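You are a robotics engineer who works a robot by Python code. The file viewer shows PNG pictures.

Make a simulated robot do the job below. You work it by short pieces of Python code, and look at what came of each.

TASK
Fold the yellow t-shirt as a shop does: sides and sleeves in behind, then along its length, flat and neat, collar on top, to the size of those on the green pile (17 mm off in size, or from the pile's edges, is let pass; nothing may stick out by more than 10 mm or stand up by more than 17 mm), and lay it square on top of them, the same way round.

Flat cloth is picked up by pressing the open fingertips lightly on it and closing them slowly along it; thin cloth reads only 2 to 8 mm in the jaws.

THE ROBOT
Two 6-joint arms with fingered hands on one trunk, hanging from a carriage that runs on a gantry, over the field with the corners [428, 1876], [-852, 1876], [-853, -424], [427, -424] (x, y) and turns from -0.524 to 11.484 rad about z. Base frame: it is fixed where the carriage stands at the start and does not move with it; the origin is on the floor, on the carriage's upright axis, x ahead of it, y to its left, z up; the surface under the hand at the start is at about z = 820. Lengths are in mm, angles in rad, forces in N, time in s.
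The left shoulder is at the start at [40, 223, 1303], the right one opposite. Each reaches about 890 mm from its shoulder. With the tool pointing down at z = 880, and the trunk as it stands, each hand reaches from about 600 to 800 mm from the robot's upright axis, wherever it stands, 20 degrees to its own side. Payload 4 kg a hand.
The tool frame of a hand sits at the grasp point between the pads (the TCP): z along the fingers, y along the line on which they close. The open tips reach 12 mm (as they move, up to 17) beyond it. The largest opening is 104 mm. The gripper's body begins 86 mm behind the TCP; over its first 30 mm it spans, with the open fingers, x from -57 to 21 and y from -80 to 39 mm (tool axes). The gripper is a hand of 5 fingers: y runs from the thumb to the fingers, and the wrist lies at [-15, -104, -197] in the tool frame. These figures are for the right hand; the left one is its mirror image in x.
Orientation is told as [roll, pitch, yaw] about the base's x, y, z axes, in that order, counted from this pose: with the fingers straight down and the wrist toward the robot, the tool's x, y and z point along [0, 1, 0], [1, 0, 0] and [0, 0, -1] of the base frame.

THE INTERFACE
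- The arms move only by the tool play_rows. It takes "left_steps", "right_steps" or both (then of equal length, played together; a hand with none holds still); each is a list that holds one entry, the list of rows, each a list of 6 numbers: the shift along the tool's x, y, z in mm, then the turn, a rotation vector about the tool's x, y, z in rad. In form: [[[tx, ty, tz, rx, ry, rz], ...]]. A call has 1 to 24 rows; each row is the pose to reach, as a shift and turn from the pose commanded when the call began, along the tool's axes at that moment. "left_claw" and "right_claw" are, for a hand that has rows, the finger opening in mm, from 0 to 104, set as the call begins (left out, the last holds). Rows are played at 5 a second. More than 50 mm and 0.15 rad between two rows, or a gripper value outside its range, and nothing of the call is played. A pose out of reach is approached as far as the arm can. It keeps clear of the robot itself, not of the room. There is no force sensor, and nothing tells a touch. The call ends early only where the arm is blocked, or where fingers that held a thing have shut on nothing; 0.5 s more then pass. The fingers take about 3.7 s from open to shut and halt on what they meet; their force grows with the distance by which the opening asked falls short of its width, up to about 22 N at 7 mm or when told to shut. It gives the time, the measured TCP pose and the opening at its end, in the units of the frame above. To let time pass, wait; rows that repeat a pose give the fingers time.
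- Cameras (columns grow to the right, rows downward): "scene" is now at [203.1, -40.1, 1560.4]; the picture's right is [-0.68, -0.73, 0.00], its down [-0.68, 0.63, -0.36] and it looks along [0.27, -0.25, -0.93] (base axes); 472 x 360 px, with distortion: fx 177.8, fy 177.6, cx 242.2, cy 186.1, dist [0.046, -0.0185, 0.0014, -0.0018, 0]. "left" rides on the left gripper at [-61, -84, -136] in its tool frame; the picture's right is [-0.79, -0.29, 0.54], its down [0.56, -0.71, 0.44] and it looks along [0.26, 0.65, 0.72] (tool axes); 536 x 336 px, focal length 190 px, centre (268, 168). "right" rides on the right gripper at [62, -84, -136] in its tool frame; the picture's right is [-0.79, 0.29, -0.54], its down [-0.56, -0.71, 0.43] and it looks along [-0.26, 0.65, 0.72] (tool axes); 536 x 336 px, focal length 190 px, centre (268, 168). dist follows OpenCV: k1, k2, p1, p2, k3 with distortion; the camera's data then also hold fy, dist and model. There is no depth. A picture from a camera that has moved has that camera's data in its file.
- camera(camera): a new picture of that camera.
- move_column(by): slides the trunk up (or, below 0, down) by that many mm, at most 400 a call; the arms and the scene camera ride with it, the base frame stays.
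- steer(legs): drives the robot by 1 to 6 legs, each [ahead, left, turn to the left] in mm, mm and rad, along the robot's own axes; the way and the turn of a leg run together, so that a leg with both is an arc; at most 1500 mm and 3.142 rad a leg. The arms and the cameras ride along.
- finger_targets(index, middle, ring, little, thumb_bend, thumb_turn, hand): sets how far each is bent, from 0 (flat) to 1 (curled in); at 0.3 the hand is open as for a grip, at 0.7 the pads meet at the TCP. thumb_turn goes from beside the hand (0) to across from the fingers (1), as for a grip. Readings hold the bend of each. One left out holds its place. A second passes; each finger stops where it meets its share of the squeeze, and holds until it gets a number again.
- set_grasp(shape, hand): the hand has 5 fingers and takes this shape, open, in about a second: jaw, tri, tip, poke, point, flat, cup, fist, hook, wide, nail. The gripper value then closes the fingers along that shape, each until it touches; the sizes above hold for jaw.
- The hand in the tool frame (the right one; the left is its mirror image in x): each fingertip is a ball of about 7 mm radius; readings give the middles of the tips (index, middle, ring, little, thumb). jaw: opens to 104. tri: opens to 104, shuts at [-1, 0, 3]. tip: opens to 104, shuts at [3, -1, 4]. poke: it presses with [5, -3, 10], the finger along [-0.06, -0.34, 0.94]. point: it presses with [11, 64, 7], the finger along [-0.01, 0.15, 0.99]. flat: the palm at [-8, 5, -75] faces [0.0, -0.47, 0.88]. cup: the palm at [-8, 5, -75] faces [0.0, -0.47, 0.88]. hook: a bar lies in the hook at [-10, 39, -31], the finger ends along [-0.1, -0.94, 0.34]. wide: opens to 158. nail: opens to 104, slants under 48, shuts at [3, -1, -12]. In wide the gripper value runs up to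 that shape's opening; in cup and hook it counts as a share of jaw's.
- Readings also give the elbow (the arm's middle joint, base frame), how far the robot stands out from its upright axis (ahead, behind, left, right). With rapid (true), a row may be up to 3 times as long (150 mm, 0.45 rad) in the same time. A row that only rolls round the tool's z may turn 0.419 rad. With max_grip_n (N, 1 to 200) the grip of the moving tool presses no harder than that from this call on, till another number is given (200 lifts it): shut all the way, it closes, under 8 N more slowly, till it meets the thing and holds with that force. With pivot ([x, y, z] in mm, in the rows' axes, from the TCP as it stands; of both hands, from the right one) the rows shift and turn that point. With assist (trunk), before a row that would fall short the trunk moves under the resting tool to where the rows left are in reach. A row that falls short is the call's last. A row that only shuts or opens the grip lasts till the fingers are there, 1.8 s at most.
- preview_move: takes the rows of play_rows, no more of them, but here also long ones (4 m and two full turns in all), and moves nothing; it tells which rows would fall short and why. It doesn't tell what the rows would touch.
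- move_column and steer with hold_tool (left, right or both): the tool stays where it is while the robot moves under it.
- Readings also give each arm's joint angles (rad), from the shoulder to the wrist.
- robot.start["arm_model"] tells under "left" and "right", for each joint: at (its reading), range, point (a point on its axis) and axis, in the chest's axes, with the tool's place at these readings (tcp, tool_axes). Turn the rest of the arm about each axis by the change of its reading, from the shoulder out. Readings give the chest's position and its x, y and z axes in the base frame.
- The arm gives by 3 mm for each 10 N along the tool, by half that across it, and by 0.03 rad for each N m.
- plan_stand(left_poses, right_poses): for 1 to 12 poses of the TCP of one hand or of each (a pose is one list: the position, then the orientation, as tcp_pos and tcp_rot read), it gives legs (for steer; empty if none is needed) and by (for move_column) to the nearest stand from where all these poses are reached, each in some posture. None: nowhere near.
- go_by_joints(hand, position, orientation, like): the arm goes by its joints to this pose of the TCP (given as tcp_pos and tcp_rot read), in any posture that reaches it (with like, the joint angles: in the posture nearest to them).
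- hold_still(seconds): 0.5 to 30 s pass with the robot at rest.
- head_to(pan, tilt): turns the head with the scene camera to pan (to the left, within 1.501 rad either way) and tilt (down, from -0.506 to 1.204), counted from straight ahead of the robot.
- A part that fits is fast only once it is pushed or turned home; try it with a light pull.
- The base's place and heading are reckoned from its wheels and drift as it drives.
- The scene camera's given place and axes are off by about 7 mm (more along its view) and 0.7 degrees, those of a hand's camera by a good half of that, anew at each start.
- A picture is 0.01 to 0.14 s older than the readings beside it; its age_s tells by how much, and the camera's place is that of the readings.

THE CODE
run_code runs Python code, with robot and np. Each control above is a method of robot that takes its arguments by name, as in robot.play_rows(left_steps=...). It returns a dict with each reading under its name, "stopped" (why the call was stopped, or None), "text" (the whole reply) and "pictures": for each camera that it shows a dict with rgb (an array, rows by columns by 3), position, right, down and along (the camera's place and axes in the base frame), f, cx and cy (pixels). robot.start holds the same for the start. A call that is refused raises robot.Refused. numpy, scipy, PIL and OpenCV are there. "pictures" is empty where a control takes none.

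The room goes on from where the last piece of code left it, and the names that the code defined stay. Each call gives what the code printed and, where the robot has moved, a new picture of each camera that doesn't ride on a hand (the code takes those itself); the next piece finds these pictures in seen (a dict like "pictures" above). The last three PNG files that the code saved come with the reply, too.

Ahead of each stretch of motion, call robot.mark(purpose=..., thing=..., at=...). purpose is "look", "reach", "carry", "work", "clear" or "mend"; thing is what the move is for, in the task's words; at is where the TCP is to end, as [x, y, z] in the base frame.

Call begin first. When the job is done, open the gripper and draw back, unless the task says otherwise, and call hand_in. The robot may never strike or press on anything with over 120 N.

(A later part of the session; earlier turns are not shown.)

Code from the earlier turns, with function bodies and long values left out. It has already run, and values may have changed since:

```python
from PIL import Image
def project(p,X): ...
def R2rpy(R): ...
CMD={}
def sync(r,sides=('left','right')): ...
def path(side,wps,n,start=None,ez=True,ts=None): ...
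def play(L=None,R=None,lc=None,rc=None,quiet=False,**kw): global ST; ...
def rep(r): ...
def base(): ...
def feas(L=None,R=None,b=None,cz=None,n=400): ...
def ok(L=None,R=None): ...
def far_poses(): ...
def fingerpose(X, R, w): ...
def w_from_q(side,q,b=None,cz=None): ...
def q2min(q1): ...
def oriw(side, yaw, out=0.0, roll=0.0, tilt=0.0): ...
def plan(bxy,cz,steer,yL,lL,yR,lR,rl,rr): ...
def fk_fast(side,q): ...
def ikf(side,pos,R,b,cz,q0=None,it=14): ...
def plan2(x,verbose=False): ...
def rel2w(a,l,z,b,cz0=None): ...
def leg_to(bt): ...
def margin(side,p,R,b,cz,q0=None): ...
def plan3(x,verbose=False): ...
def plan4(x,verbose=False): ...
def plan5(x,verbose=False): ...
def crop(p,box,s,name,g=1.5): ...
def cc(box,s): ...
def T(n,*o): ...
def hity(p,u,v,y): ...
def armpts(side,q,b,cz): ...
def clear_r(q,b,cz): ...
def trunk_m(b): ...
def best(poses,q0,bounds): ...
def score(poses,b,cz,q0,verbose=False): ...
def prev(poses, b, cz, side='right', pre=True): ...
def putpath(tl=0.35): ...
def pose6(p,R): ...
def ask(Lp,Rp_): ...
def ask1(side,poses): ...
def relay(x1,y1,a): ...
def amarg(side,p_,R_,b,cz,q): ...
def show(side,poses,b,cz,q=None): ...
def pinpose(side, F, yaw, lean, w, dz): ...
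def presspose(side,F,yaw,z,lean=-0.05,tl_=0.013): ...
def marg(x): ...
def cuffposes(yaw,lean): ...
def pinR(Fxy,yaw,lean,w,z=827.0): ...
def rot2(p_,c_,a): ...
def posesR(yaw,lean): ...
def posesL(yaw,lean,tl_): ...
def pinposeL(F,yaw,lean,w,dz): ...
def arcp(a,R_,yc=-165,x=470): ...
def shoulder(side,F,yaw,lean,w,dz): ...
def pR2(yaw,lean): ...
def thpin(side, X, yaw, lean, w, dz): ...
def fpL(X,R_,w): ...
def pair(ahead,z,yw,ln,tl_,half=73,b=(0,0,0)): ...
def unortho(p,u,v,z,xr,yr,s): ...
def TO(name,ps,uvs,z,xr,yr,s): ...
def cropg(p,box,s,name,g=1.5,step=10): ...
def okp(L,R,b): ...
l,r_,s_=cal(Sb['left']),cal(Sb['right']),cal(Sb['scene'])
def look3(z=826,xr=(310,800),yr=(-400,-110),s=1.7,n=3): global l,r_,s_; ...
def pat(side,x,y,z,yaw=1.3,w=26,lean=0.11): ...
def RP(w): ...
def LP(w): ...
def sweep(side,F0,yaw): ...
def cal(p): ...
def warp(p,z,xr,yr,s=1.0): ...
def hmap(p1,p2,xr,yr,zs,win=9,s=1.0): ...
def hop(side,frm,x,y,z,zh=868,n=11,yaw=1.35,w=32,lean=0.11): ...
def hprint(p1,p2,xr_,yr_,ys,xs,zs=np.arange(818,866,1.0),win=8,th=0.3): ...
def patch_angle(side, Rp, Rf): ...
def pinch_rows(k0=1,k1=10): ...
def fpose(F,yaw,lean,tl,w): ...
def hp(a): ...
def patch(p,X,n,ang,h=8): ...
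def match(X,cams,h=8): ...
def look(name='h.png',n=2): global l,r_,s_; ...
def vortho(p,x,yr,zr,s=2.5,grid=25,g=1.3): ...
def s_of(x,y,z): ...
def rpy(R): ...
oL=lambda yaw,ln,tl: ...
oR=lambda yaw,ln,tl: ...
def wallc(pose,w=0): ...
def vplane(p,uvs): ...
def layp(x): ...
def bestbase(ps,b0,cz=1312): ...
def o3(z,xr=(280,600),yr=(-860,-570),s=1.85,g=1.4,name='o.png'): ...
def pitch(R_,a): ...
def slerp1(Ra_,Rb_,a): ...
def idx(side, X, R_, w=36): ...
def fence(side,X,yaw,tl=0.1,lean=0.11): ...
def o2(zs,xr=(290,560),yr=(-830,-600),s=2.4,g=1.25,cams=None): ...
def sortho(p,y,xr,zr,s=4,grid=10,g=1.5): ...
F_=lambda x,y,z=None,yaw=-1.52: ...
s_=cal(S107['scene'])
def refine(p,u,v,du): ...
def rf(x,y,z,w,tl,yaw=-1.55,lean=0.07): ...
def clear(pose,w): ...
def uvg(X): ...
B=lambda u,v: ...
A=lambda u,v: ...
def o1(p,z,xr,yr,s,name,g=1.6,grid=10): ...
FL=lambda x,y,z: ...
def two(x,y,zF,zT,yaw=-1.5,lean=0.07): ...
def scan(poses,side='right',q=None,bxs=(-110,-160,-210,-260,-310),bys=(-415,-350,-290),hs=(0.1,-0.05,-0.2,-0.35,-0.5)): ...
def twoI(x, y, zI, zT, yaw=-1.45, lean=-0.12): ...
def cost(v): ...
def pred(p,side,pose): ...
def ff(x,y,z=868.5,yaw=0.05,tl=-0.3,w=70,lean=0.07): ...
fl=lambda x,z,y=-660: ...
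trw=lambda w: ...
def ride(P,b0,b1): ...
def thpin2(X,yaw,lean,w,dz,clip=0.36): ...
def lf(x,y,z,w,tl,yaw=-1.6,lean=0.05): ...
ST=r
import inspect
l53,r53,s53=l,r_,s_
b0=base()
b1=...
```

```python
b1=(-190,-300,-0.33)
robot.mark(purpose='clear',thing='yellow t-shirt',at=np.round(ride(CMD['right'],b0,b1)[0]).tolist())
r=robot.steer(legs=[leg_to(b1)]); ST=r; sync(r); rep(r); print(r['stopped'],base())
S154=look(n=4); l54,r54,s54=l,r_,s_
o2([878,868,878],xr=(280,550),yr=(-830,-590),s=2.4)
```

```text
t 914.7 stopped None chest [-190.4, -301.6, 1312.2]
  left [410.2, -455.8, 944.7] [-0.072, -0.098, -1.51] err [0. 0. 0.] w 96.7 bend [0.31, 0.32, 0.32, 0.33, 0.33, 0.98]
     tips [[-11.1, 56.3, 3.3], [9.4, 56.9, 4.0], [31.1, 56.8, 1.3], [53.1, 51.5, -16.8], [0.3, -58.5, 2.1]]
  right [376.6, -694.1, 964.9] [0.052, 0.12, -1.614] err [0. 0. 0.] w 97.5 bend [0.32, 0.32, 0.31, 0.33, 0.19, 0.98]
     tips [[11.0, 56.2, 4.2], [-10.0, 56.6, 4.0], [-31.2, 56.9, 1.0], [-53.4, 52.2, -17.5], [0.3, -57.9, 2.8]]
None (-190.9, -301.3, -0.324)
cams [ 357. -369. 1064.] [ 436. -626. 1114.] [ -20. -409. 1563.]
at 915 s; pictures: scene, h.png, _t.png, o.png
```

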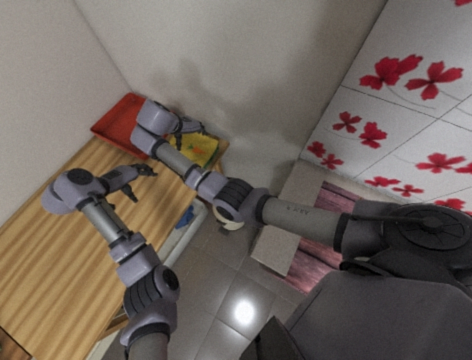

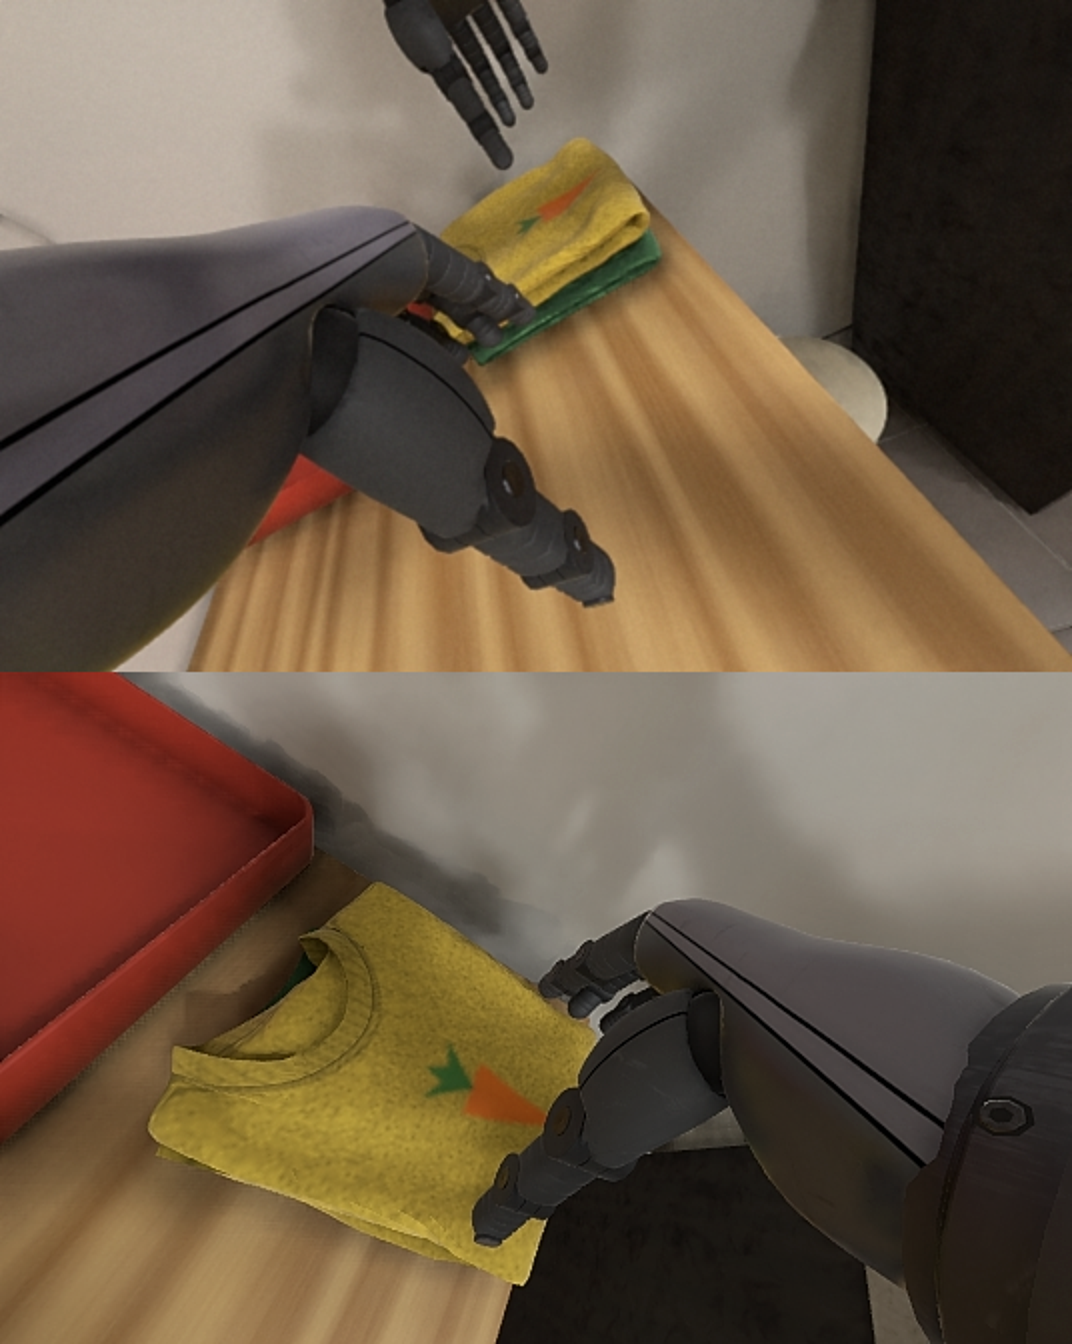

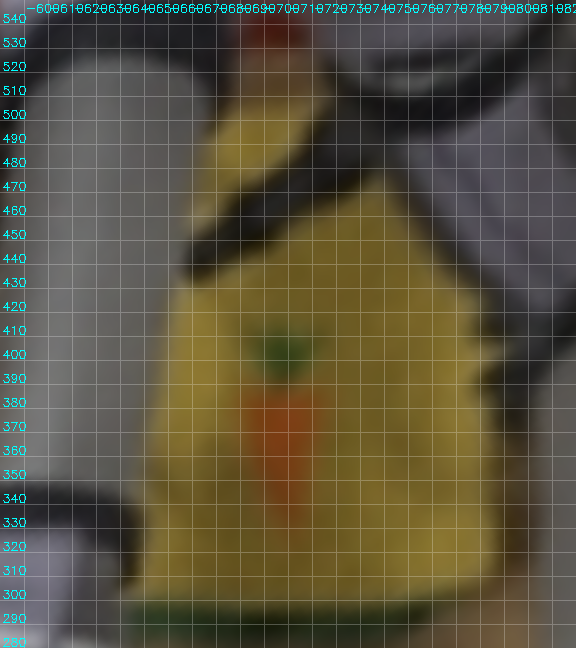

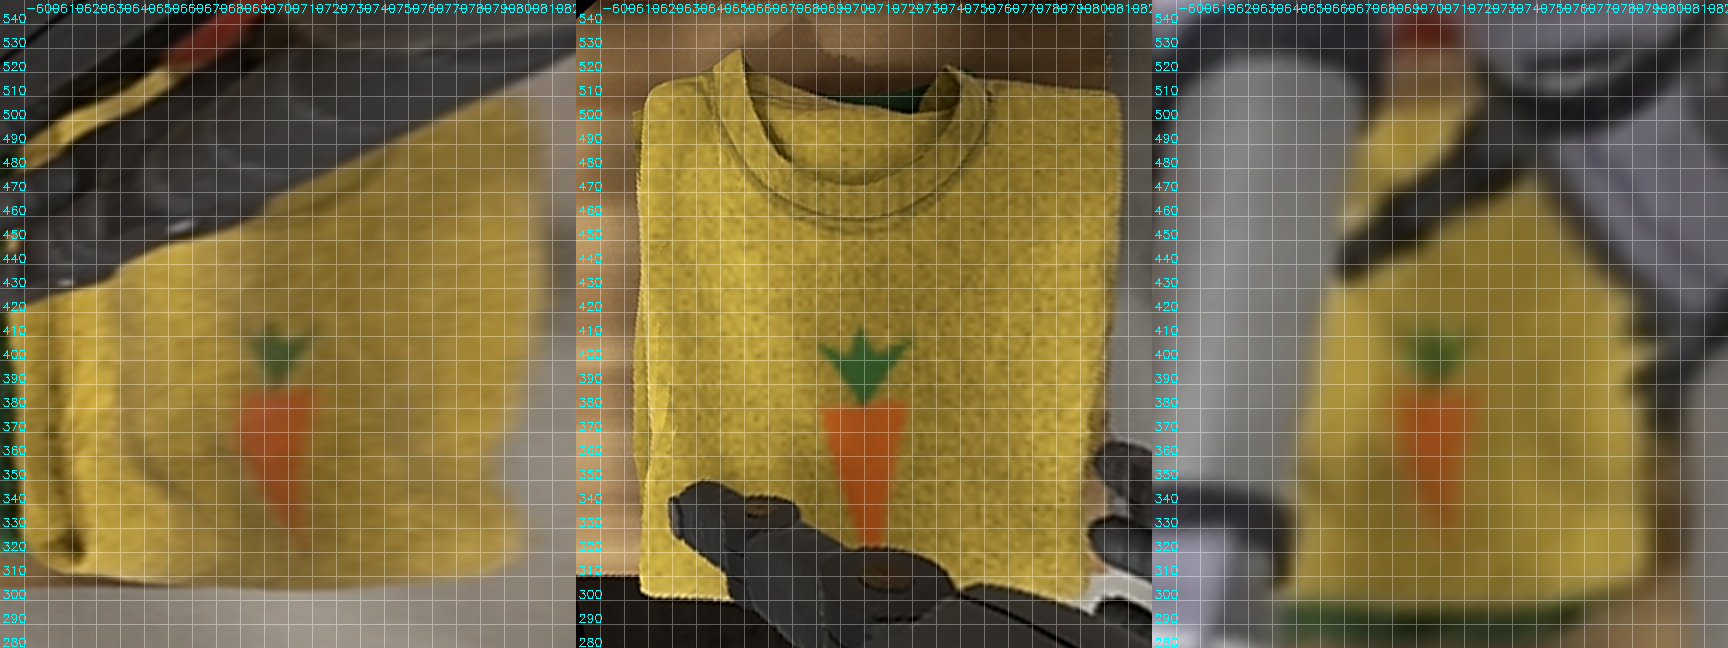

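```python
a=o1(r54,868,(285,545),(-830,-595),4,None,g=1.15)
Image.fromarray(a).save('a.png')
cropg(l54,(225,60,345,190),9,'b.png',g=1.3)
```

```text
at 915 s; pictures: _t.png, a.png, b.png
```

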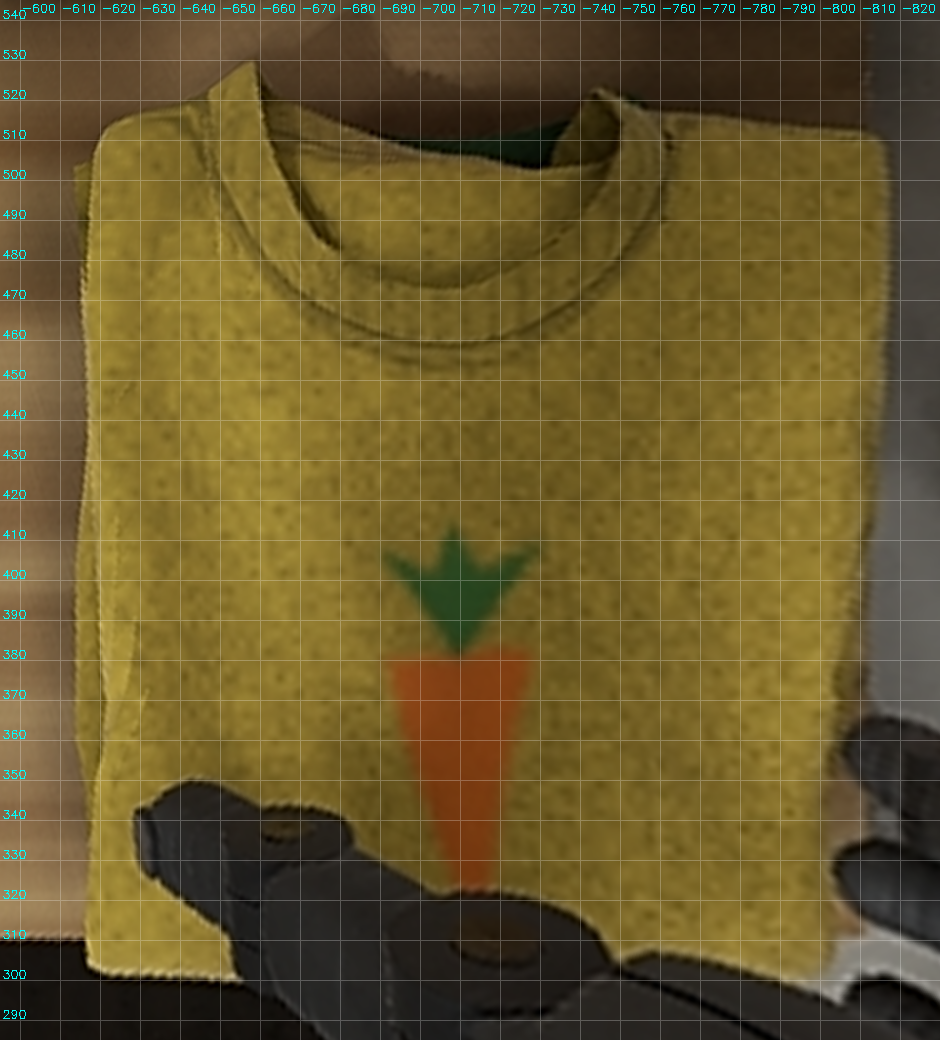

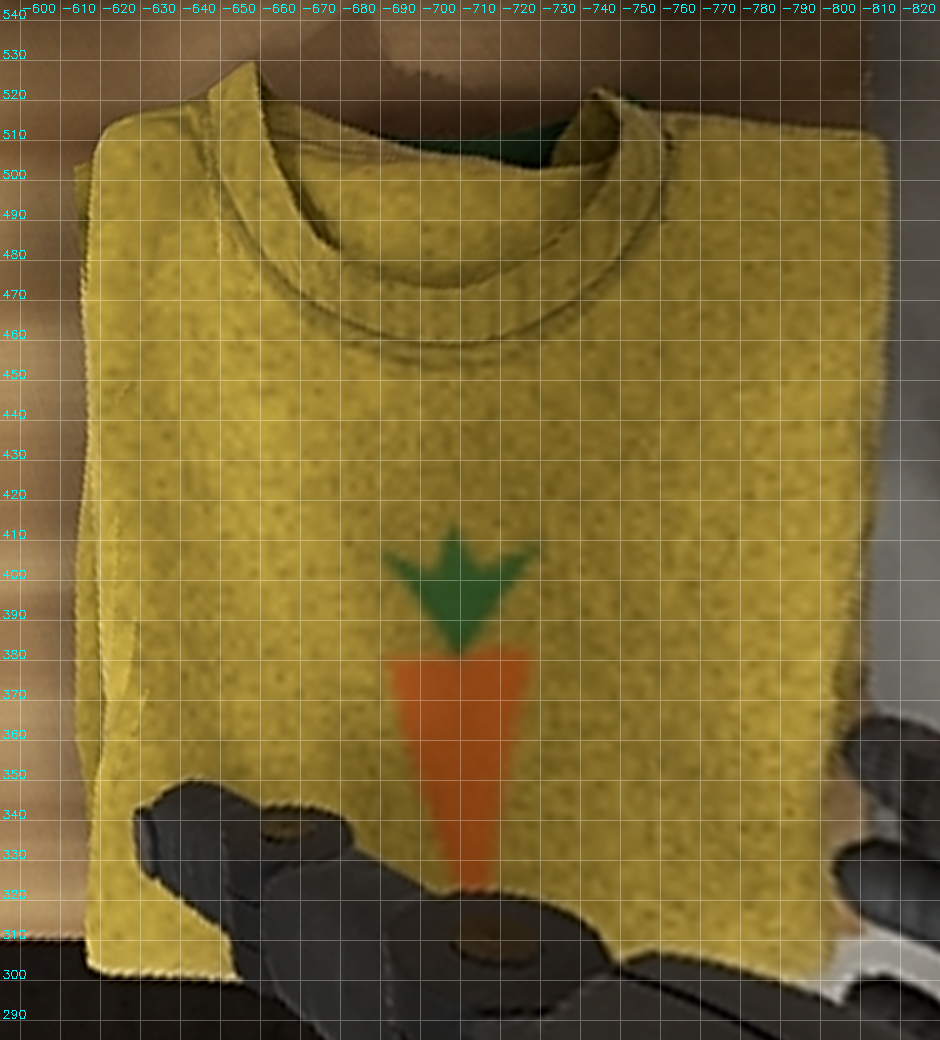

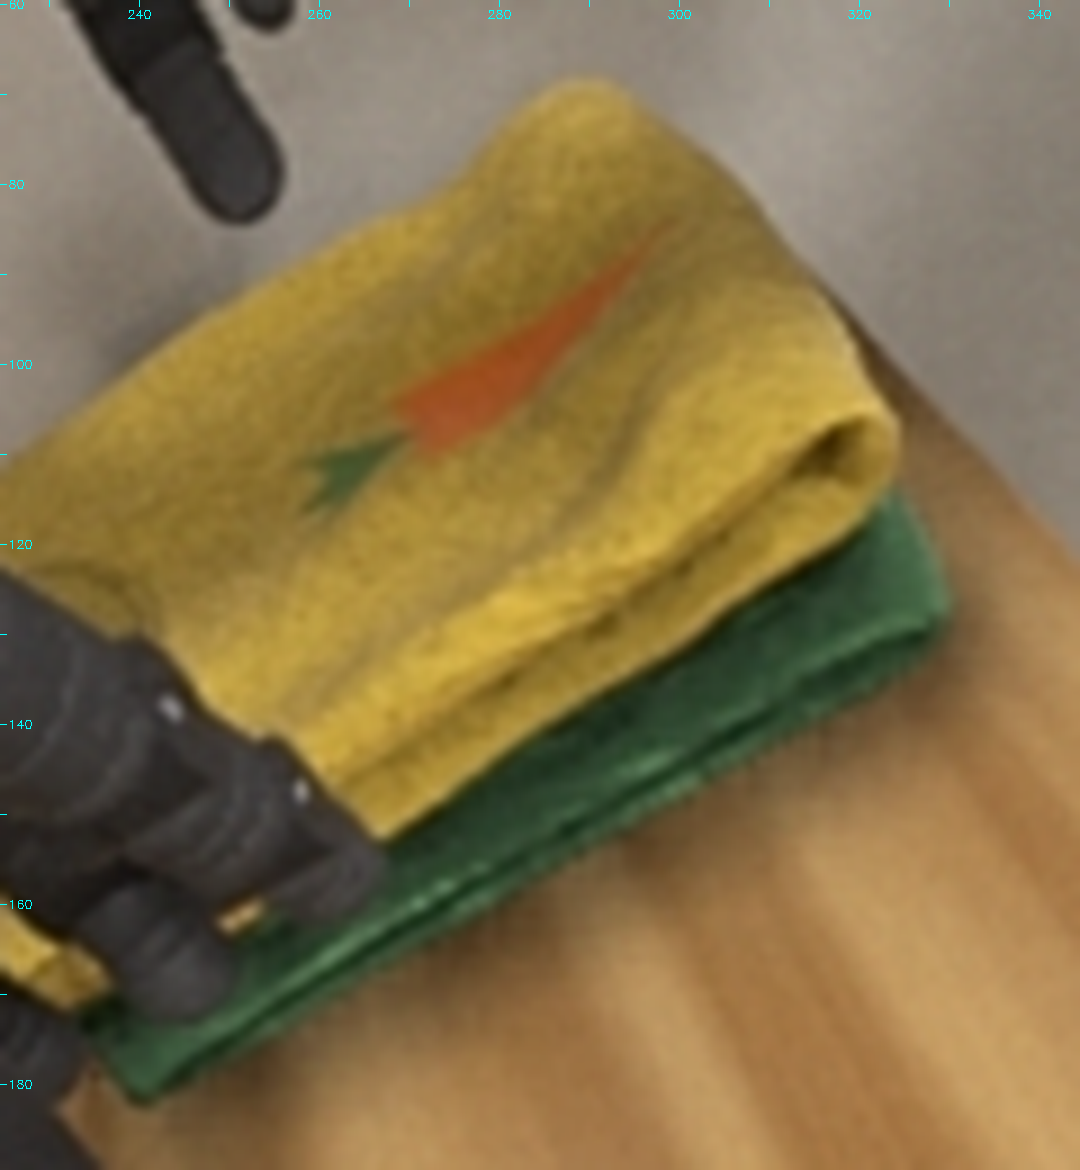

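```python
def FQ(x,y,z,yaw=-1.5,tl=0.25,lean=0.07): return fence('left',[x,y,z],yaw,tl,lean)
P=FQ(338,-623,864)
print(np.round(P[0]), np.round(P[1],2))
tl_=np.array([[-11.1,56.3,3.3],[9.4,56.9,4.0],[31.1,56.8,1.3],[53.1,51.5,-16.8],[0.3,-58.5,2.1],[15,-104,-197],[10,74,-45],[-61,-84,-136]])
print(np.round(P[0]+tl_@P[1].T,1))
Rv=(np.array([395,-722,1015.]),CMD['right'][1])
L=path('left',[FQ(345,-580,890),FQ(338,-602,864)],9)
Rr=path('right',[Rv],6)+[Rv]*3
print(feas(L,Rr))
L2=L+path('left',[P],6,start=L[-1]); print(feas(L2,Rr+[Rv]*6))
tr_=np.array([[11,56.3,3.3],[-9.4,56.9,4.0],[0.3,-58.5,2.1],[-15,-104,-197],[-10,74,-45],[62,-84,-136]])
print(np.round(Rv[0]+tr_@Rv[1].T,1))
```

```text
[ 324. -567.  854.] [[ 1.    0.07 -0.05]
 [ 0.05 -0.97 -0.25]
 [-0.07  0.25 -0.97]]
[[ 317.  -623.3  865.9]
 [ 337.4 -622.9  864. ]
 [ 359.1 -621.   865.1]
 [ 381.7 -610.2  879.8]
 [ 320.5 -511.4  837.9]
 [ 342.5 -416.7 1018.1]
 [ 341.7 -627.1  915.6]
 [ 264.9 -455.4  969.2]]
left hand would fall short: row 4, 5, 6, 7, 8, 9 (row 4: the arm would meet the robot's body; short by 15.0 mm and 0.017 rad; another posture of the arm reaches the last pose; with assist the robot looks for a place from which the rows are in reach)
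left hand would fall short: row 4, 5, 6, 7, 8, 9, 10, 11, 12, 13, 14, 15 (row 4: the arm would meet the robot's body; short by 15.0 mm and 0.017 rad; another posture of the arm reaches the last pose; with assist the robot looks for a place from which the rows are in reach)
[[ 403.7 -778.  1005.6]
 [ 383.4 -777.5 1003.7]
 [ 397.9 -663.7 1019.9]
 [ 373.3 -641.2 1222. ]
 [ 379.3 -800.2 1050.2]
 [ 452.7 -657.7 1163.1]]
at 915 s; pictures: scene
```

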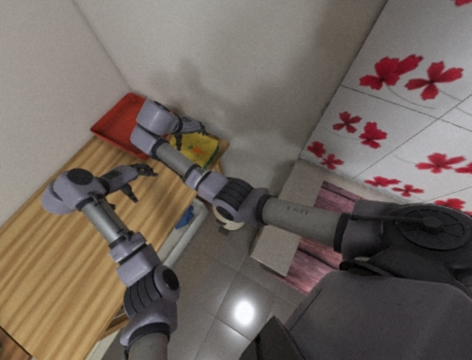

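```python
b0=base(); print(ST['left_joint angles'],ST['right_joint angles'])
Lp=[FQ(345,-580,890),FQ(338,-602,864),FQ(338,-625,864)]
for b in ((-191,-301,-0.324),(-195,-330,-0.42),(-195,-370,-0.36),(-185,-400,-0.3),(-200,-330,-0.5),(-200,-300,-0.52)):
    Rr_=ride(CMD['right'],b0,b); Lr_=ride(CMD['left'],b0,b)
    print(b,'R rides to',np.round(Rr_[0]),'L',np.round(Lr_[0]))
    show('left',Lp,b,1312); show('right',[Rr_,Rv],b,1312)
```

```text
[0.717, -0.209, 0.0, 1.23, 0.513, -1.611, -0.937] [0.852, -0.281, 0.0, 0.88, -0.705, -1.632, 1.426]
(-191, -301, -0.324) R rides to [ 376. -694.  965.] L [ 410. -456.  945.]
l [ 331. -524.  880.] [ 0.48 -0.37  0.    1.32  0.48 -1.41 -1.03] m -49 lim 0 elb [  46. -275. 1041.] wr [ 349. -373. 1044.]
l [ 324. -546.  854.] [ 0.49 -0.39  0.    1.2   0.46 -1.31 -1.07] m -57 lim 0 elb [  45. -283. 1046.] wr [ 342. -395. 1018.]
l [ 324. -569.  854.] [ 0.54 -0.42  0.    1.11  0.45 -1.26 -1.07] m -61 lim 0 elb [  51. -294. 1057.] wr [ 342. -418. 1018.]
r [ 376. -694.  965.] [ 0.85 -0.28  0.    0.88 -0.7  -1.63  1.43] m 28 lim 0 elb [  61. -521. 1117.] wr [ 355. -613. 1172.]
r [ 395. -722. 1015.] [ 1.   -0.23  0.    0.78 -0.65 -1.66  1.4 ] m 47 lim 0 elb [  83. -544. 1155.] wr [ 373. -641. 1222.]
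(-195, -330, -0.42) R rides to [ 332. -775.  965.] L [ 389. -541.  945.]
l [ 331. -524.  880.] [ 0.4  -0.21  0.    1.5   0.59 -1.46 -0.95] m -2 lim 0 elb [  47. -274. 1014.] wr [ 349. -373. 1044.]
l [ 324. -546.  854.] [ 0.4  -0.25  0.    1.4   0.55 -1.38 -1.  ] m -17 lim 0 elb [  42. -286. 1017.] wr [ 342. -395. 1018.]
l [ 324. -569.  854.] [ 0.44 -0.29  0.    1.33  0.52 -1.34 -1.01] m -26 lim 0 elb [  45. -301. 1026.] wr [ 342. -418. 1018.]
r [ 332. -775.  965.] [ 0.85 -0.28  0.    0.88 -0.7  -1.63  1.43] m 28 lim 0 elb [  35. -573. 1117.] wr [ 318. -692. 1172.]
r [ 395. -722. 1015.] [ 1.09 -0.37  0.    0.56 -0.69 -1.59  1.49] m -7 lim 0 elb [  73. -559. 1189.] wr [ 373. -641. 1222.]
(-195, -370, -0.36) R rides to [ 358. -783.  965.] L [ 400. -546.  945.]
l [ 331. -524.  880.] [ 0.38 -0.2   0.    1.53  0.62 -1.52 -0.99] m 1 lim 0 elb [  41. -294. 1011.] wr [ 349. -373. 1044.]
l [ 324. -546.  854.] [ 0.38 -0.24  0.    1.44  0.59 -1.44 -1.04] m -16 lim 0 elb [  35. -307. 1013.] wr [ 342. -395. 1018.]
l [ 324. -569.  854.] [ 0.41 -0.28  0.    1.38  0.55 -1.4  -1.04] m -27 lim 0 elb [  38. -322. 1022.] wr [ 342. -418. 1018.]
r [ 358. -783.  965.] [ 0.85 -0.28  0.    0.88 -0.7  -1.63  1.43] m 28 lim 0 elb [  49. -599. 1117.] wr [ 339. -701. 1172.]
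r [ 395. -722. 1015.] [ 0.99 -0.39  0.    0.74 -0.74 -1.68  1.48] m -14 lim 0 elb [  74. -571. 1162.] wr [ 373. -641. 1222.]
(-185, -400, -0.3) R rides to [ 392. -779.  965.] L [ 420. -540.  945.]
l [ 331. -524.  880.] [ 0.36 -0.22  0.    1.57  0.63 -1.57 -1.02] m -10 lim 0 elb [  37. -313. 1008.] wr [ 349. -373. 1044.]
l [ 324. -546.  854.] [ 0.35 -0.26  0.    1.48  0.59 -1.49 -1.08] m -28 lim 0 elb [  30. -326. 1011.] wr [ 342. -395. 1018.]
l [ 324. -569.  854.] [ 0.38 -0.3   0.    1.42  0.54 -1.46 -1.08] m -41 lim 0 elb [  32. -342. 1019.] wr [ 342. -418. 1018.]
r [ 392. -779.  965.] [ 0.85 -0.28  0.    0.88 -0.7  -1.63  1.43] m 28 lim 0 elb [  72. -614. 1117.] wr [ 368. -698. 1172.]
r [ 395. -722. 1015.] [ 0.89 -0.39  0.    0.93 -0.79 -1.76  1.45] m -18 lim 0 elb [  80. -577. 1135.] wr [ 373. -641. 1222.]
(-200, -330, -0.5) R rides to [ 290. -816.  965.] L [ 365. -587.  945.]
l [ 331. -524.  880.] [ 0.36 -0.11  0.    1.58  0.65 -1.44 -0.89] m 31 lim 0 elb [  53. -259. 1002.] wr [ 349. -373. 1044.]
l [ 324. -546.  854.] [ 0.36 -0.16  0.    1.48  0.61 -1.37 -0.94] m 14 lim 0 elb [  47. -274. 1006.] wr [ 342. -395. 1018.]
l [ 324. -569.  854.] [ 0.4  -0.2   0.    1.41  0.57 -1.34 -0.95] m 3 lim 0 elb [  49. -291. 1014.] wr [ 342. -418. 1018.]
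r [ 290. -816.  965.] [ 0.85 -0.28  0.    0.88 -0.7  -1.63  1.43] m 28 lim 0 elb [  10. -590. 1117.] wr [ 283. -732. 1172.]
r [ 395. -722. 1015.] [ 1.32 -0.43  0.    0.2  -0.64 -1.4   1.65] m -83 lim 1 elb [  69. -569. 1262.] wr [ 373. -644. 1254.]
(-200, -300, -0.52) R rides to [ 280. -796.  965.] L [ 360. -569.  945.]
l [ 331. -524.  880.] [ 0.39 -0.15  0.    1.52  0.61 -1.41 -0.88] m 22 lim 0 elb [  56. -250. 1009.] wr [ 349. -373. 1044.]
l [ 324. -546.  854.] [ 0.4  -0.19  0.    1.42  0.57 -1.33 -0.93] m 7 lim 0 elb [  51. -263. 1013.] wr [ 342. -395. 1018.]
l [ 324. -569.  854.] [ 0.44 -0.23  0.    1.34  0.54 -1.29 -0.94] m -1 lim 0 elb [  55. -279. 1022.] wr [ 342. -418. 1018.]
r [ 280. -796.  965.] [ 0.85 -0.28  0.    0.88 -0.7  -1.63  1.43] m 28 lim 0 elb [   4. -565. 1117.] wr [ 275. -712. 1172.]
r [ 395. -722. 1015.] [ 1.36 -0.4   0.    0.2  -0.61 -1.36  1.62] m -167 lim 1 elb [  65. -553. 1274.] wr [ 365. -643. 1277.]
at 915 s; pictures: none, as the robot has not moved
```

```python
def FR(x,y,z,yaw=-1.5,tl=0.22,lean=0.07): return fence('right',[x,y,z],yaw,tl,lean)
P=FR(342,-623,864)
tr_=np.array([[11,56.2,4.2],[-10,56.6,4.0],[-31.2,56.9,1.0],[-53.4,52.2,-17.5],[0.3,-57.9,2.8],[-15,-104,-197],[-10,74,-45],[62,-84,-136]])
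print(np.round(P[0])); print(np.round(P[0]+tr_@P[1].T,1))
Rp=[FR(350,-585,890),FR(342,-602,864),FR(342,-626,864),(np.array([377,-690,965.]),CMD['right'][1])]
for b in ((-190,-300,0.0),(-190,-270,0.0),(-190,-290,0.06),(-190,-240,-0.05),(-200,-230,0.0)):
    Rr_=ride(CMD['right'],b0,b); Lr_=ride(CMD['left'],b0,b)
    print(b,'R rides to',np.round(Rr_[0]),'L',np.round(Lr_[0]))
    show('right',Rp,b,1312)
```

```text
[ 348. -566.  856.]
[[ 362.8 -620.5  865.1]
 [ 342.  -622.6  863.9]
 [ 320.7 -624.1  865.5]
 [ 296.7 -617.5  880.9]
 [ 344.2 -510.   840.8]
 [ 308.8 -424.1 1024.2]
 [ 339.  -629.2  915.4]
 [ 391.9 -449.9  974.4]]
(-190, -300, 0.0) R rides to [ 473. -492.  965.] L [ 429. -255.  945.]
r [ 356. -528.  882.] [ 0.41 -0.36  0.    1.14 -1.2  -1.58  1.66] m -59 lim 0 elb [   7. -401. 1029.] wr [ 317. -386. 1050.]
r [ 348. -545.  856.] [ 0.38 -0.32  0.    1.13 -1.17 -1.54  1.69] m -49 lim 0 elb [  -2. -414. 1020.] wr [ 309. -403. 1024.]
r [ 348. -569.  856.] [ 0.37 -0.28  0.    1.16 -1.13 -1.53  1.66] m -32 lim 0 elb [  -2. -428. 1015.] wr [ 309. -427. 1024.]
r [ 377. -690.  965.] [ 0.62  0.07  0.    1.35 -0.49 -1.89  1.42] m 34 lim 3 elb [  73. -549. 1049.] wr [ 355. -609. 1172.]
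(-190, -270, 0.0) R rides to [ 473. -462.  965.] L [ 429. -225.  945.]
r [ 356. -528.  882.] [ 0.4  -0.31  0.    1.18 -1.15 -1.57  1.62] m -38 lim 0 elb [   7. -389. 1022.] wr [ 317. -386. 1050.]
r [ 348. -545.  856.] [ 0.37 -0.27  0.    1.17 -1.12 -1.52  1.65] m -28 lim 0 elb [  -2. -402. 1013.] wr [ 309. -403. 1024.]
r [ 348. -569.  856.] [ 0.36 -0.22  0.    1.19 -1.07 -1.52  1.63] m -10 lim 0 elb [  -2. -418. 1009.] wr [ 309. -427. 1024.]
r [ 377. -690.  965.] [ 0.62  0.14  0.    1.34 -0.43 -1.87  1.41] m 40 lim 3 elb [  73. -542. 1053.] wr [ 355. -609. 1172.]
(-190, -290, 0.06) R rides to [ 483. -442.  965.] L [ 425. -208.  945.]
r [ 356. -528.  882.] [ 0.38 -0.29  0.    1.22 -1.14 -1.61  1.63] m -36 lim 0 elb [   8. -402. 1017.] wr [ 317. -386. 1050.]
r [ 348. -545.  856.] [ 0.34 -0.25  0.    1.21 -1.11 -1.57  1.67] m -26 lim 0 elb [  -2. -416. 1008.] wr [ 309. -403. 1024.]
r [ 348. -569.  856.] [ 0.34 -0.21  0.    1.24 -1.06 -1.56  1.64] m -7 lim 0 elb [  -2. -431. 1004.] wr [ 309. -427. 1024.]
r [ 377. -690.  965.] [ 0.56  0.18  0.    1.43 -0.4  -1.93  1.44] m 21 lim 3 elb [  73. -560. 1042.] wr [ 355. -609. 1172.]
(-190, -240, -0.05) R rides to [ 463. -465.  965.] L [ 430. -226.  945.]
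r [ 356. -528.  882.] [ 0.42 -0.29  0.    1.15 -1.13 -1.53  1.59] m -29 lim 0 elb [   7. -374. 1024.] wr [ 317. -386. 1050.]
r [ 348. -545.  856.] [ 0.39 -0.25  0.    1.14 -1.1  -1.48  1.63] m -18 lim 0 elb [  -2. -386. 1016.] wr [ 309. -403. 1024.]
r [ 348. -569.  856.] [ 0.39 -0.21  0.    1.15 -1.06 -1.47  1.6 ] m 0 lim 0 elb [  -1. -402. 1012.] wr [ 309. -427. 1024.]
r [ 377. -690.  965.] [ 0.67  0.14  0.    1.24 -0.42 -1.8   1.38] m 59 lim 3 elb [  73. -524. 1065.] wr [ 355. -609. 1172.]
(-200, -230, 0.0) R rides to [ 463. -422.  965.] L [ 419. -185.  945.]
r [ 356. -528.  882.] [ 0.43 -0.22  0.    1.18 -1.07 -1.55  1.59] m 0 lim 0 elb [   7. -377. 1019.] wr [ 317. -386. 1050.]
r [ 348. -545.  856.] [ 0.39 -0.18  0.    1.15 -1.04 -1.51  1.63] m 1 lim 7 elb [  -2. -390. 1011.] wr [ 309. -403. 1024.]
r [ 348. -569.  856.] [ 0.39 -0.14  0.    1.17 -0.99 -1.5   1.61] m -1 lim 7 elb [  -2. -406. 1009.] wr [ 309. -427. 1024.]
r [ 377. -690.  965.] [ 0.66  0.22  0.    1.24 -0.36 -1.81  1.4 ] m 57 lim 3 elb [  70. -528. 1066.] wr [ 355. -609. 1172.]
at 915 s; pictures: none, as the robot has not moved
```

```python
for b in ((-195,-190,0.0),(-190,-170,-0.04),(-195,-150,-0.08)):
    Rr_=ride(CMD['right'],b0,b); Lr_=ride(CMD['left'],b0,b)
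    print(b,'R rides to',np.round(Rr_[0]),np.round(R2rpy(Rr_[1]),2) if 'R2rpy' in globals() else '','L',np.round(Lr_[0]),np.round(leg_to(b),2))
    show('right',Rp,b,1312)
    Rr=path('right',[FR(356,-575,895),FR(342,-602,864)],10,start=Rr_); Rr+=path('right',[FR(342,-626,864)],5,start=Rr[-1]); Rr+=path('right',[FR(344,-605,870),FR(350,-610,930),Rp[-1]],8,start=Rr[-1])
    print(okp(None,Rr,b))
```

```text
(-195, -190, 0.0) R rides to [ 468. -382.  965.] [ 0.05  0.12 -1.29] L [ 424. -145.  945.] [-22.09 109.66   0.32]
r [ 356. -528.  882.] [ 0.41 -0.14  0.    1.23 -1.   -1.54  1.55] m 2 lim 7 elb [   8. -364. 1012.] wr [ 317. -386. 1050.]
r [ 348. -545.  856.] [ 0.38 -0.11  0.    1.2  -0.96 -1.49  1.59] m -5 lim 7 elb [  -1. -377. 1005.] wr [ 309. -403. 1024.]
r [ 348. -569.  856.] [ 0.38 -0.06  0.    1.21 -0.92 -1.48  1.57] m -6 lim 7 elb [  -1. -394. 1004.] wr [ 309. -427. 1024.]
r [ 377. -690.  965.] [ 0.67  0.3   0.    1.21 -0.28 -1.77  1.38] m 68 lim 3 elb [  72. -516. 1072.] wr [ 355. -609. 1172.]
OK
(-190, -170, -0.04) R rides to [ 465. -388.  965.] [ 0.05  0.12 -1.33] L [ 430. -150.  945.] [-22.96 129.73   0.28]
r [ 356. -528.  882.] [ 0.42 -0.14  0.    1.21 -0.99 -1.51  1.53] m 3 lim 7 elb [   9. -352. 1013.] wr [ 317. -386. 1050.]
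r [ 348. -545.  856.] [ 0.39 -0.1   0.    1.18 -0.96 -1.46  1.57] m -3 lim 7 elb [  -0. -365. 1007.] wr [ 309. -403. 1024.]
r [ 348. -569.  856.] [ 0.39 -0.06  0.    1.18 -0.91 -1.45  1.55] m -4 lim 7 elb [   1. -382. 1006.] wr [ 309. -427. 1024.]
r [ 377. -690.  965.] [ 0.71  0.29  0.    1.15 -0.3  -1.73  1.35] m 82 lim 3 elb [  74. -501. 1080.] wr [ 355. -609. 1172.]
OK
(-195, -150, -0.08) R rides to [ 451. -394.  965.] [ 0.05  0.12 -1.37] L [ 426. -155.  945.] [-34.46 147.77   0.24]
r [ 356. -528.  882.] [ 0.46 -0.14  0.    1.14 -0.98 -1.47  1.52] m 11 lim 7 elb [  10. -342. 1021.] wr [ 317. -386. 1050.]
r [ 348. -545.  856.] [ 0.44 -0.1   0.    1.11 -0.96 -1.42  1.56] m 4 lim 7 elb [   1. -354. 1014.] wr [ 309. -403. 1024.]
r [ 348. -569.  856.] [ 0.44 -0.06  0.    1.11 -0.91 -1.4   1.55] m 4 lim 7 elb [   2. -370. 1014.] wr [ 309. -427. 1024.]
r [ 377. -690.  965.] [ 0.79  0.26  0.    1.01 -0.32 -1.65  1.33] m 84 lim 1 elb [  76. -484. 1099.] wr [ 355. -609. 1172.]
OK
at 915 s; pictures: scene
```

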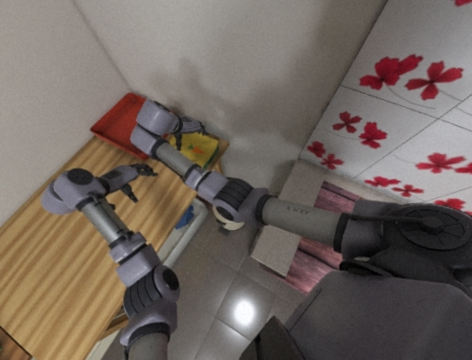

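```python
b1=(-195,-150,-0.08)
robot.mark(purpose='reach',thing='yellow t-shirt, left edge at the fold',at=np.round(FR(345,-596,872)[0]).tolist())
r=robot.steer(legs=[leg_to(b1)]); ST=r; sync(r); print(r['stopped'],base())
Rr=path('right',[FR(360,-565,903),FR(345,-596,872)],10); ok(None,Rr); r=play(None,Rr)
S155=look(n=3); l55,r55,s55=l,r_,s_
o2([878,878,878],xr=(280,550),yr=(-830,-570),s=2.2)
```

```text
None (-192.6, -149.1, -0.079)
t 919.4 stopped None chest [-194.0, -149.0, 1312.2]
  left [426.2, -152.4, 944.9] [-0.072, -0.1, -1.264] err [0.1 0.5 0. ] w 96.7 bend [0.31, 0.32, 0.32, 0.33, 0.33, 0.98]
     tips [[-11.1, 56.3, 3.3], [9.4, 56.9, 4.0], [31.1, 56.8, 1.3], [53.1, 51.5, -16.8], [0.3, -58.5, 2.1]]
  right [351.6, -539.1, 864.4] [0.073, -0.216, -1.499] err [ 0.9 -0.3  0.3] w 97.5 bend [0.32, 0.32, 0.31, 0.33, 0.19, 0.98]
     tips [[11.0, 56.2, 4.2], [-10.0, 56.6, 4.0], [-31.2, 56.9, 1.0], [-53.4, 52.2, -17.5], [0.3, -57.9, 2.8]]
cams [ 354.  -81. 1064.] [ 397. -420.  983.] [  -3. -211. 1563.]
at 919 s; pictures: scene, h.png, _t.png, o.png
```

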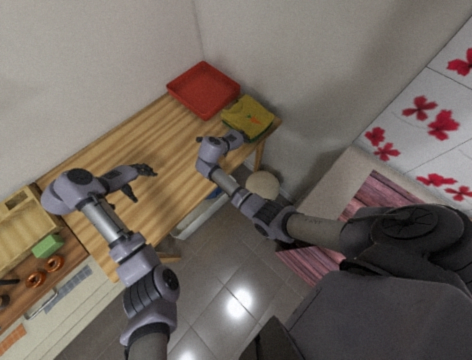

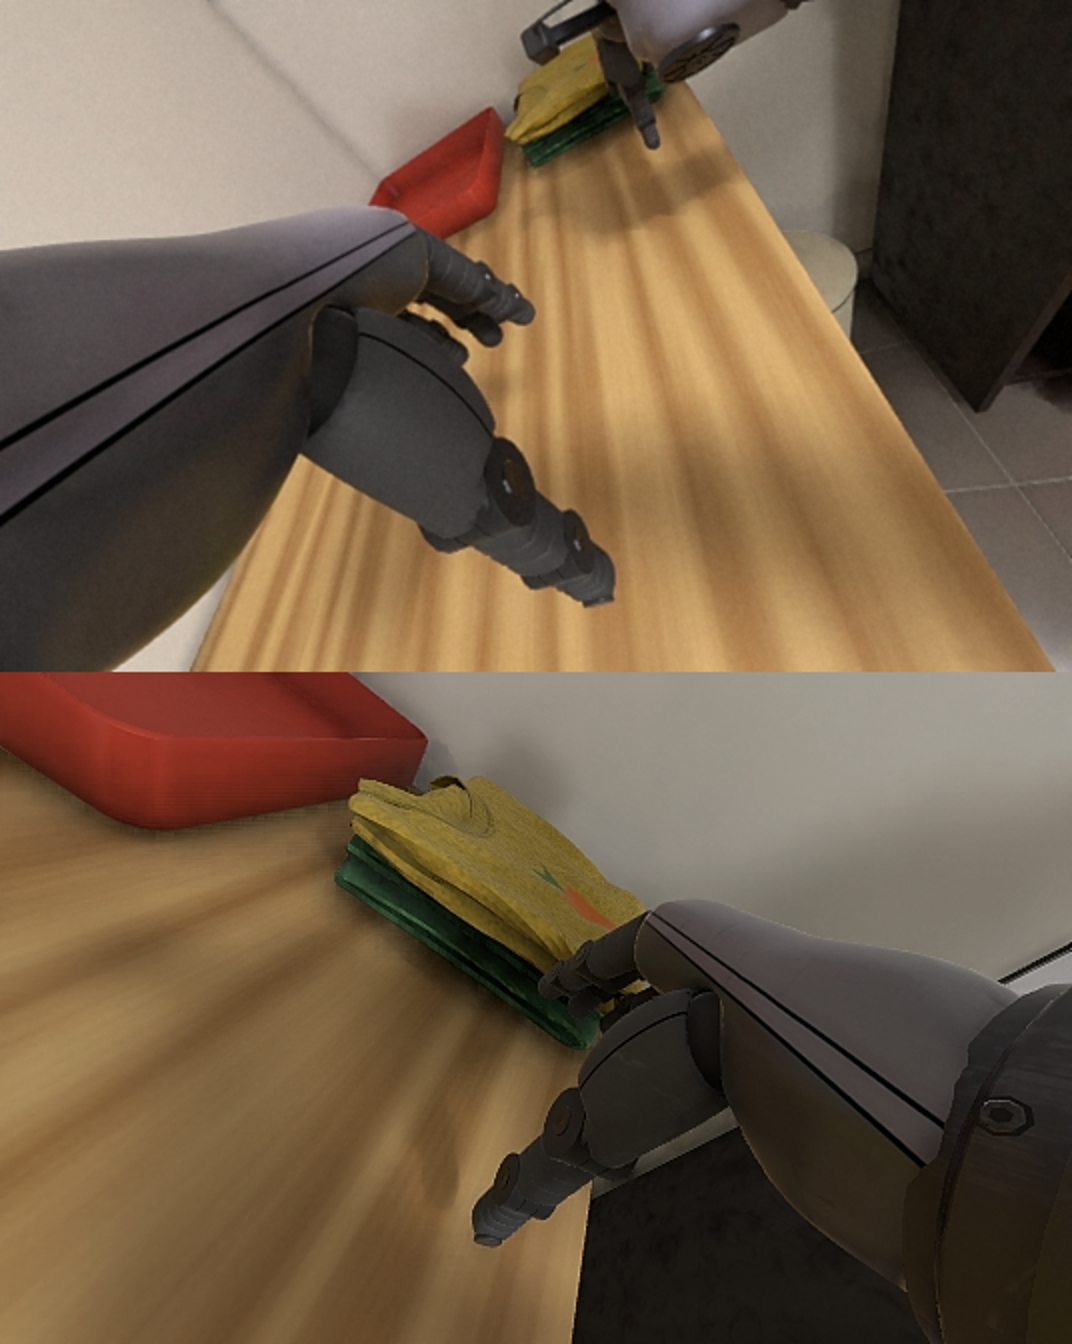

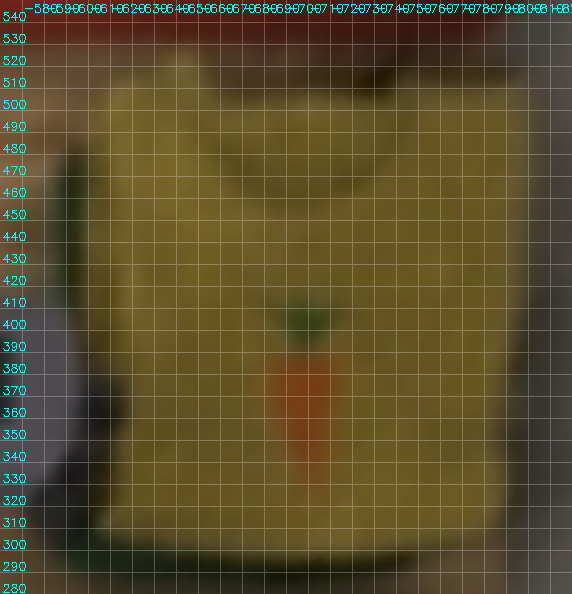

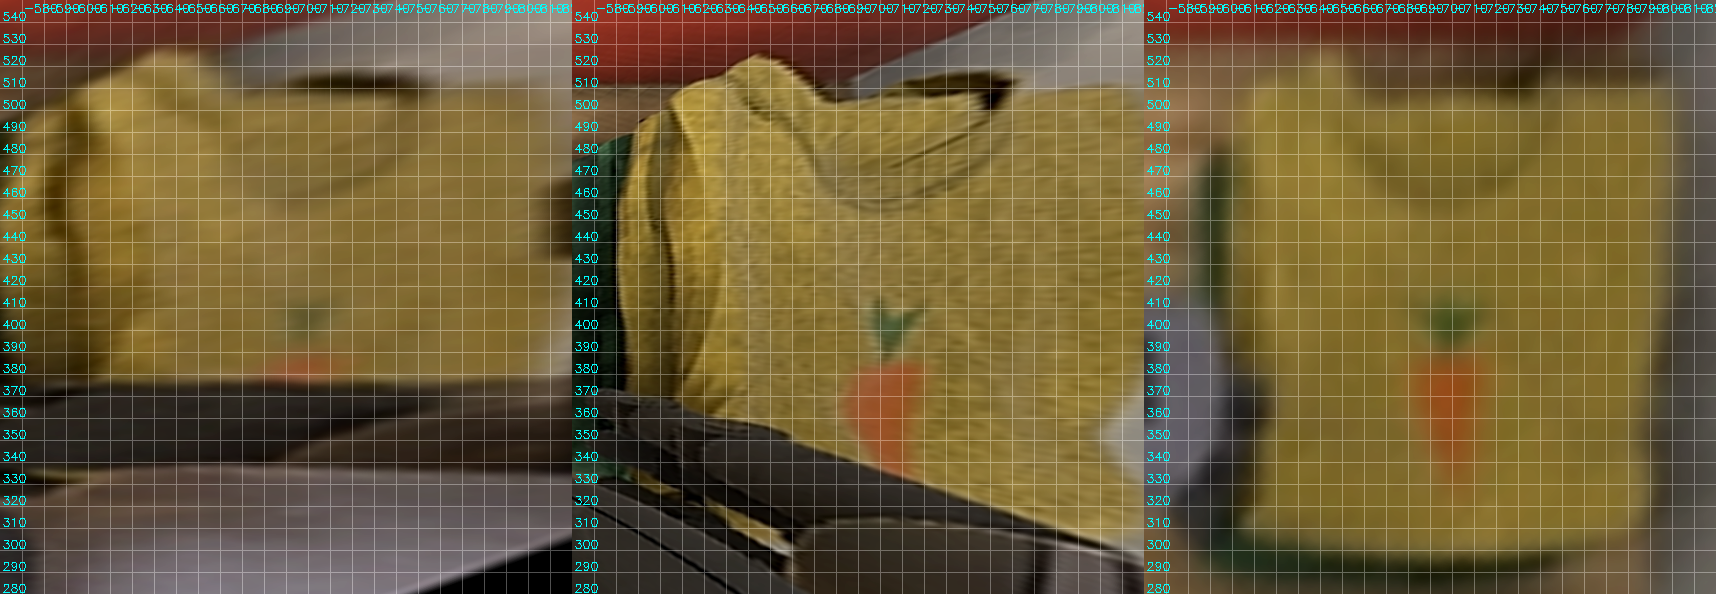

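```python
cropg(r55,(160,40,330,200),7,'a.png',g=1.9)
Image.fromarray(np.vstack([sortho(r55,-615,(290,540),(815,900),s=4,g=1.9),sortho(r55,-628,(290,540),(815,900),s=4,g=2.4)])).save('b.png')
T('hem corner',(r55,175.5,77),(r54,78.5,240.5),(l53,282,163.5))
```

```text
hem corner [ 503.4 -614.4  869.5] [[-1.6, -0.8], [-0.8, -0.6], [1.4, -0.9]]
at 919 s; pictures: a.png, b.png
```

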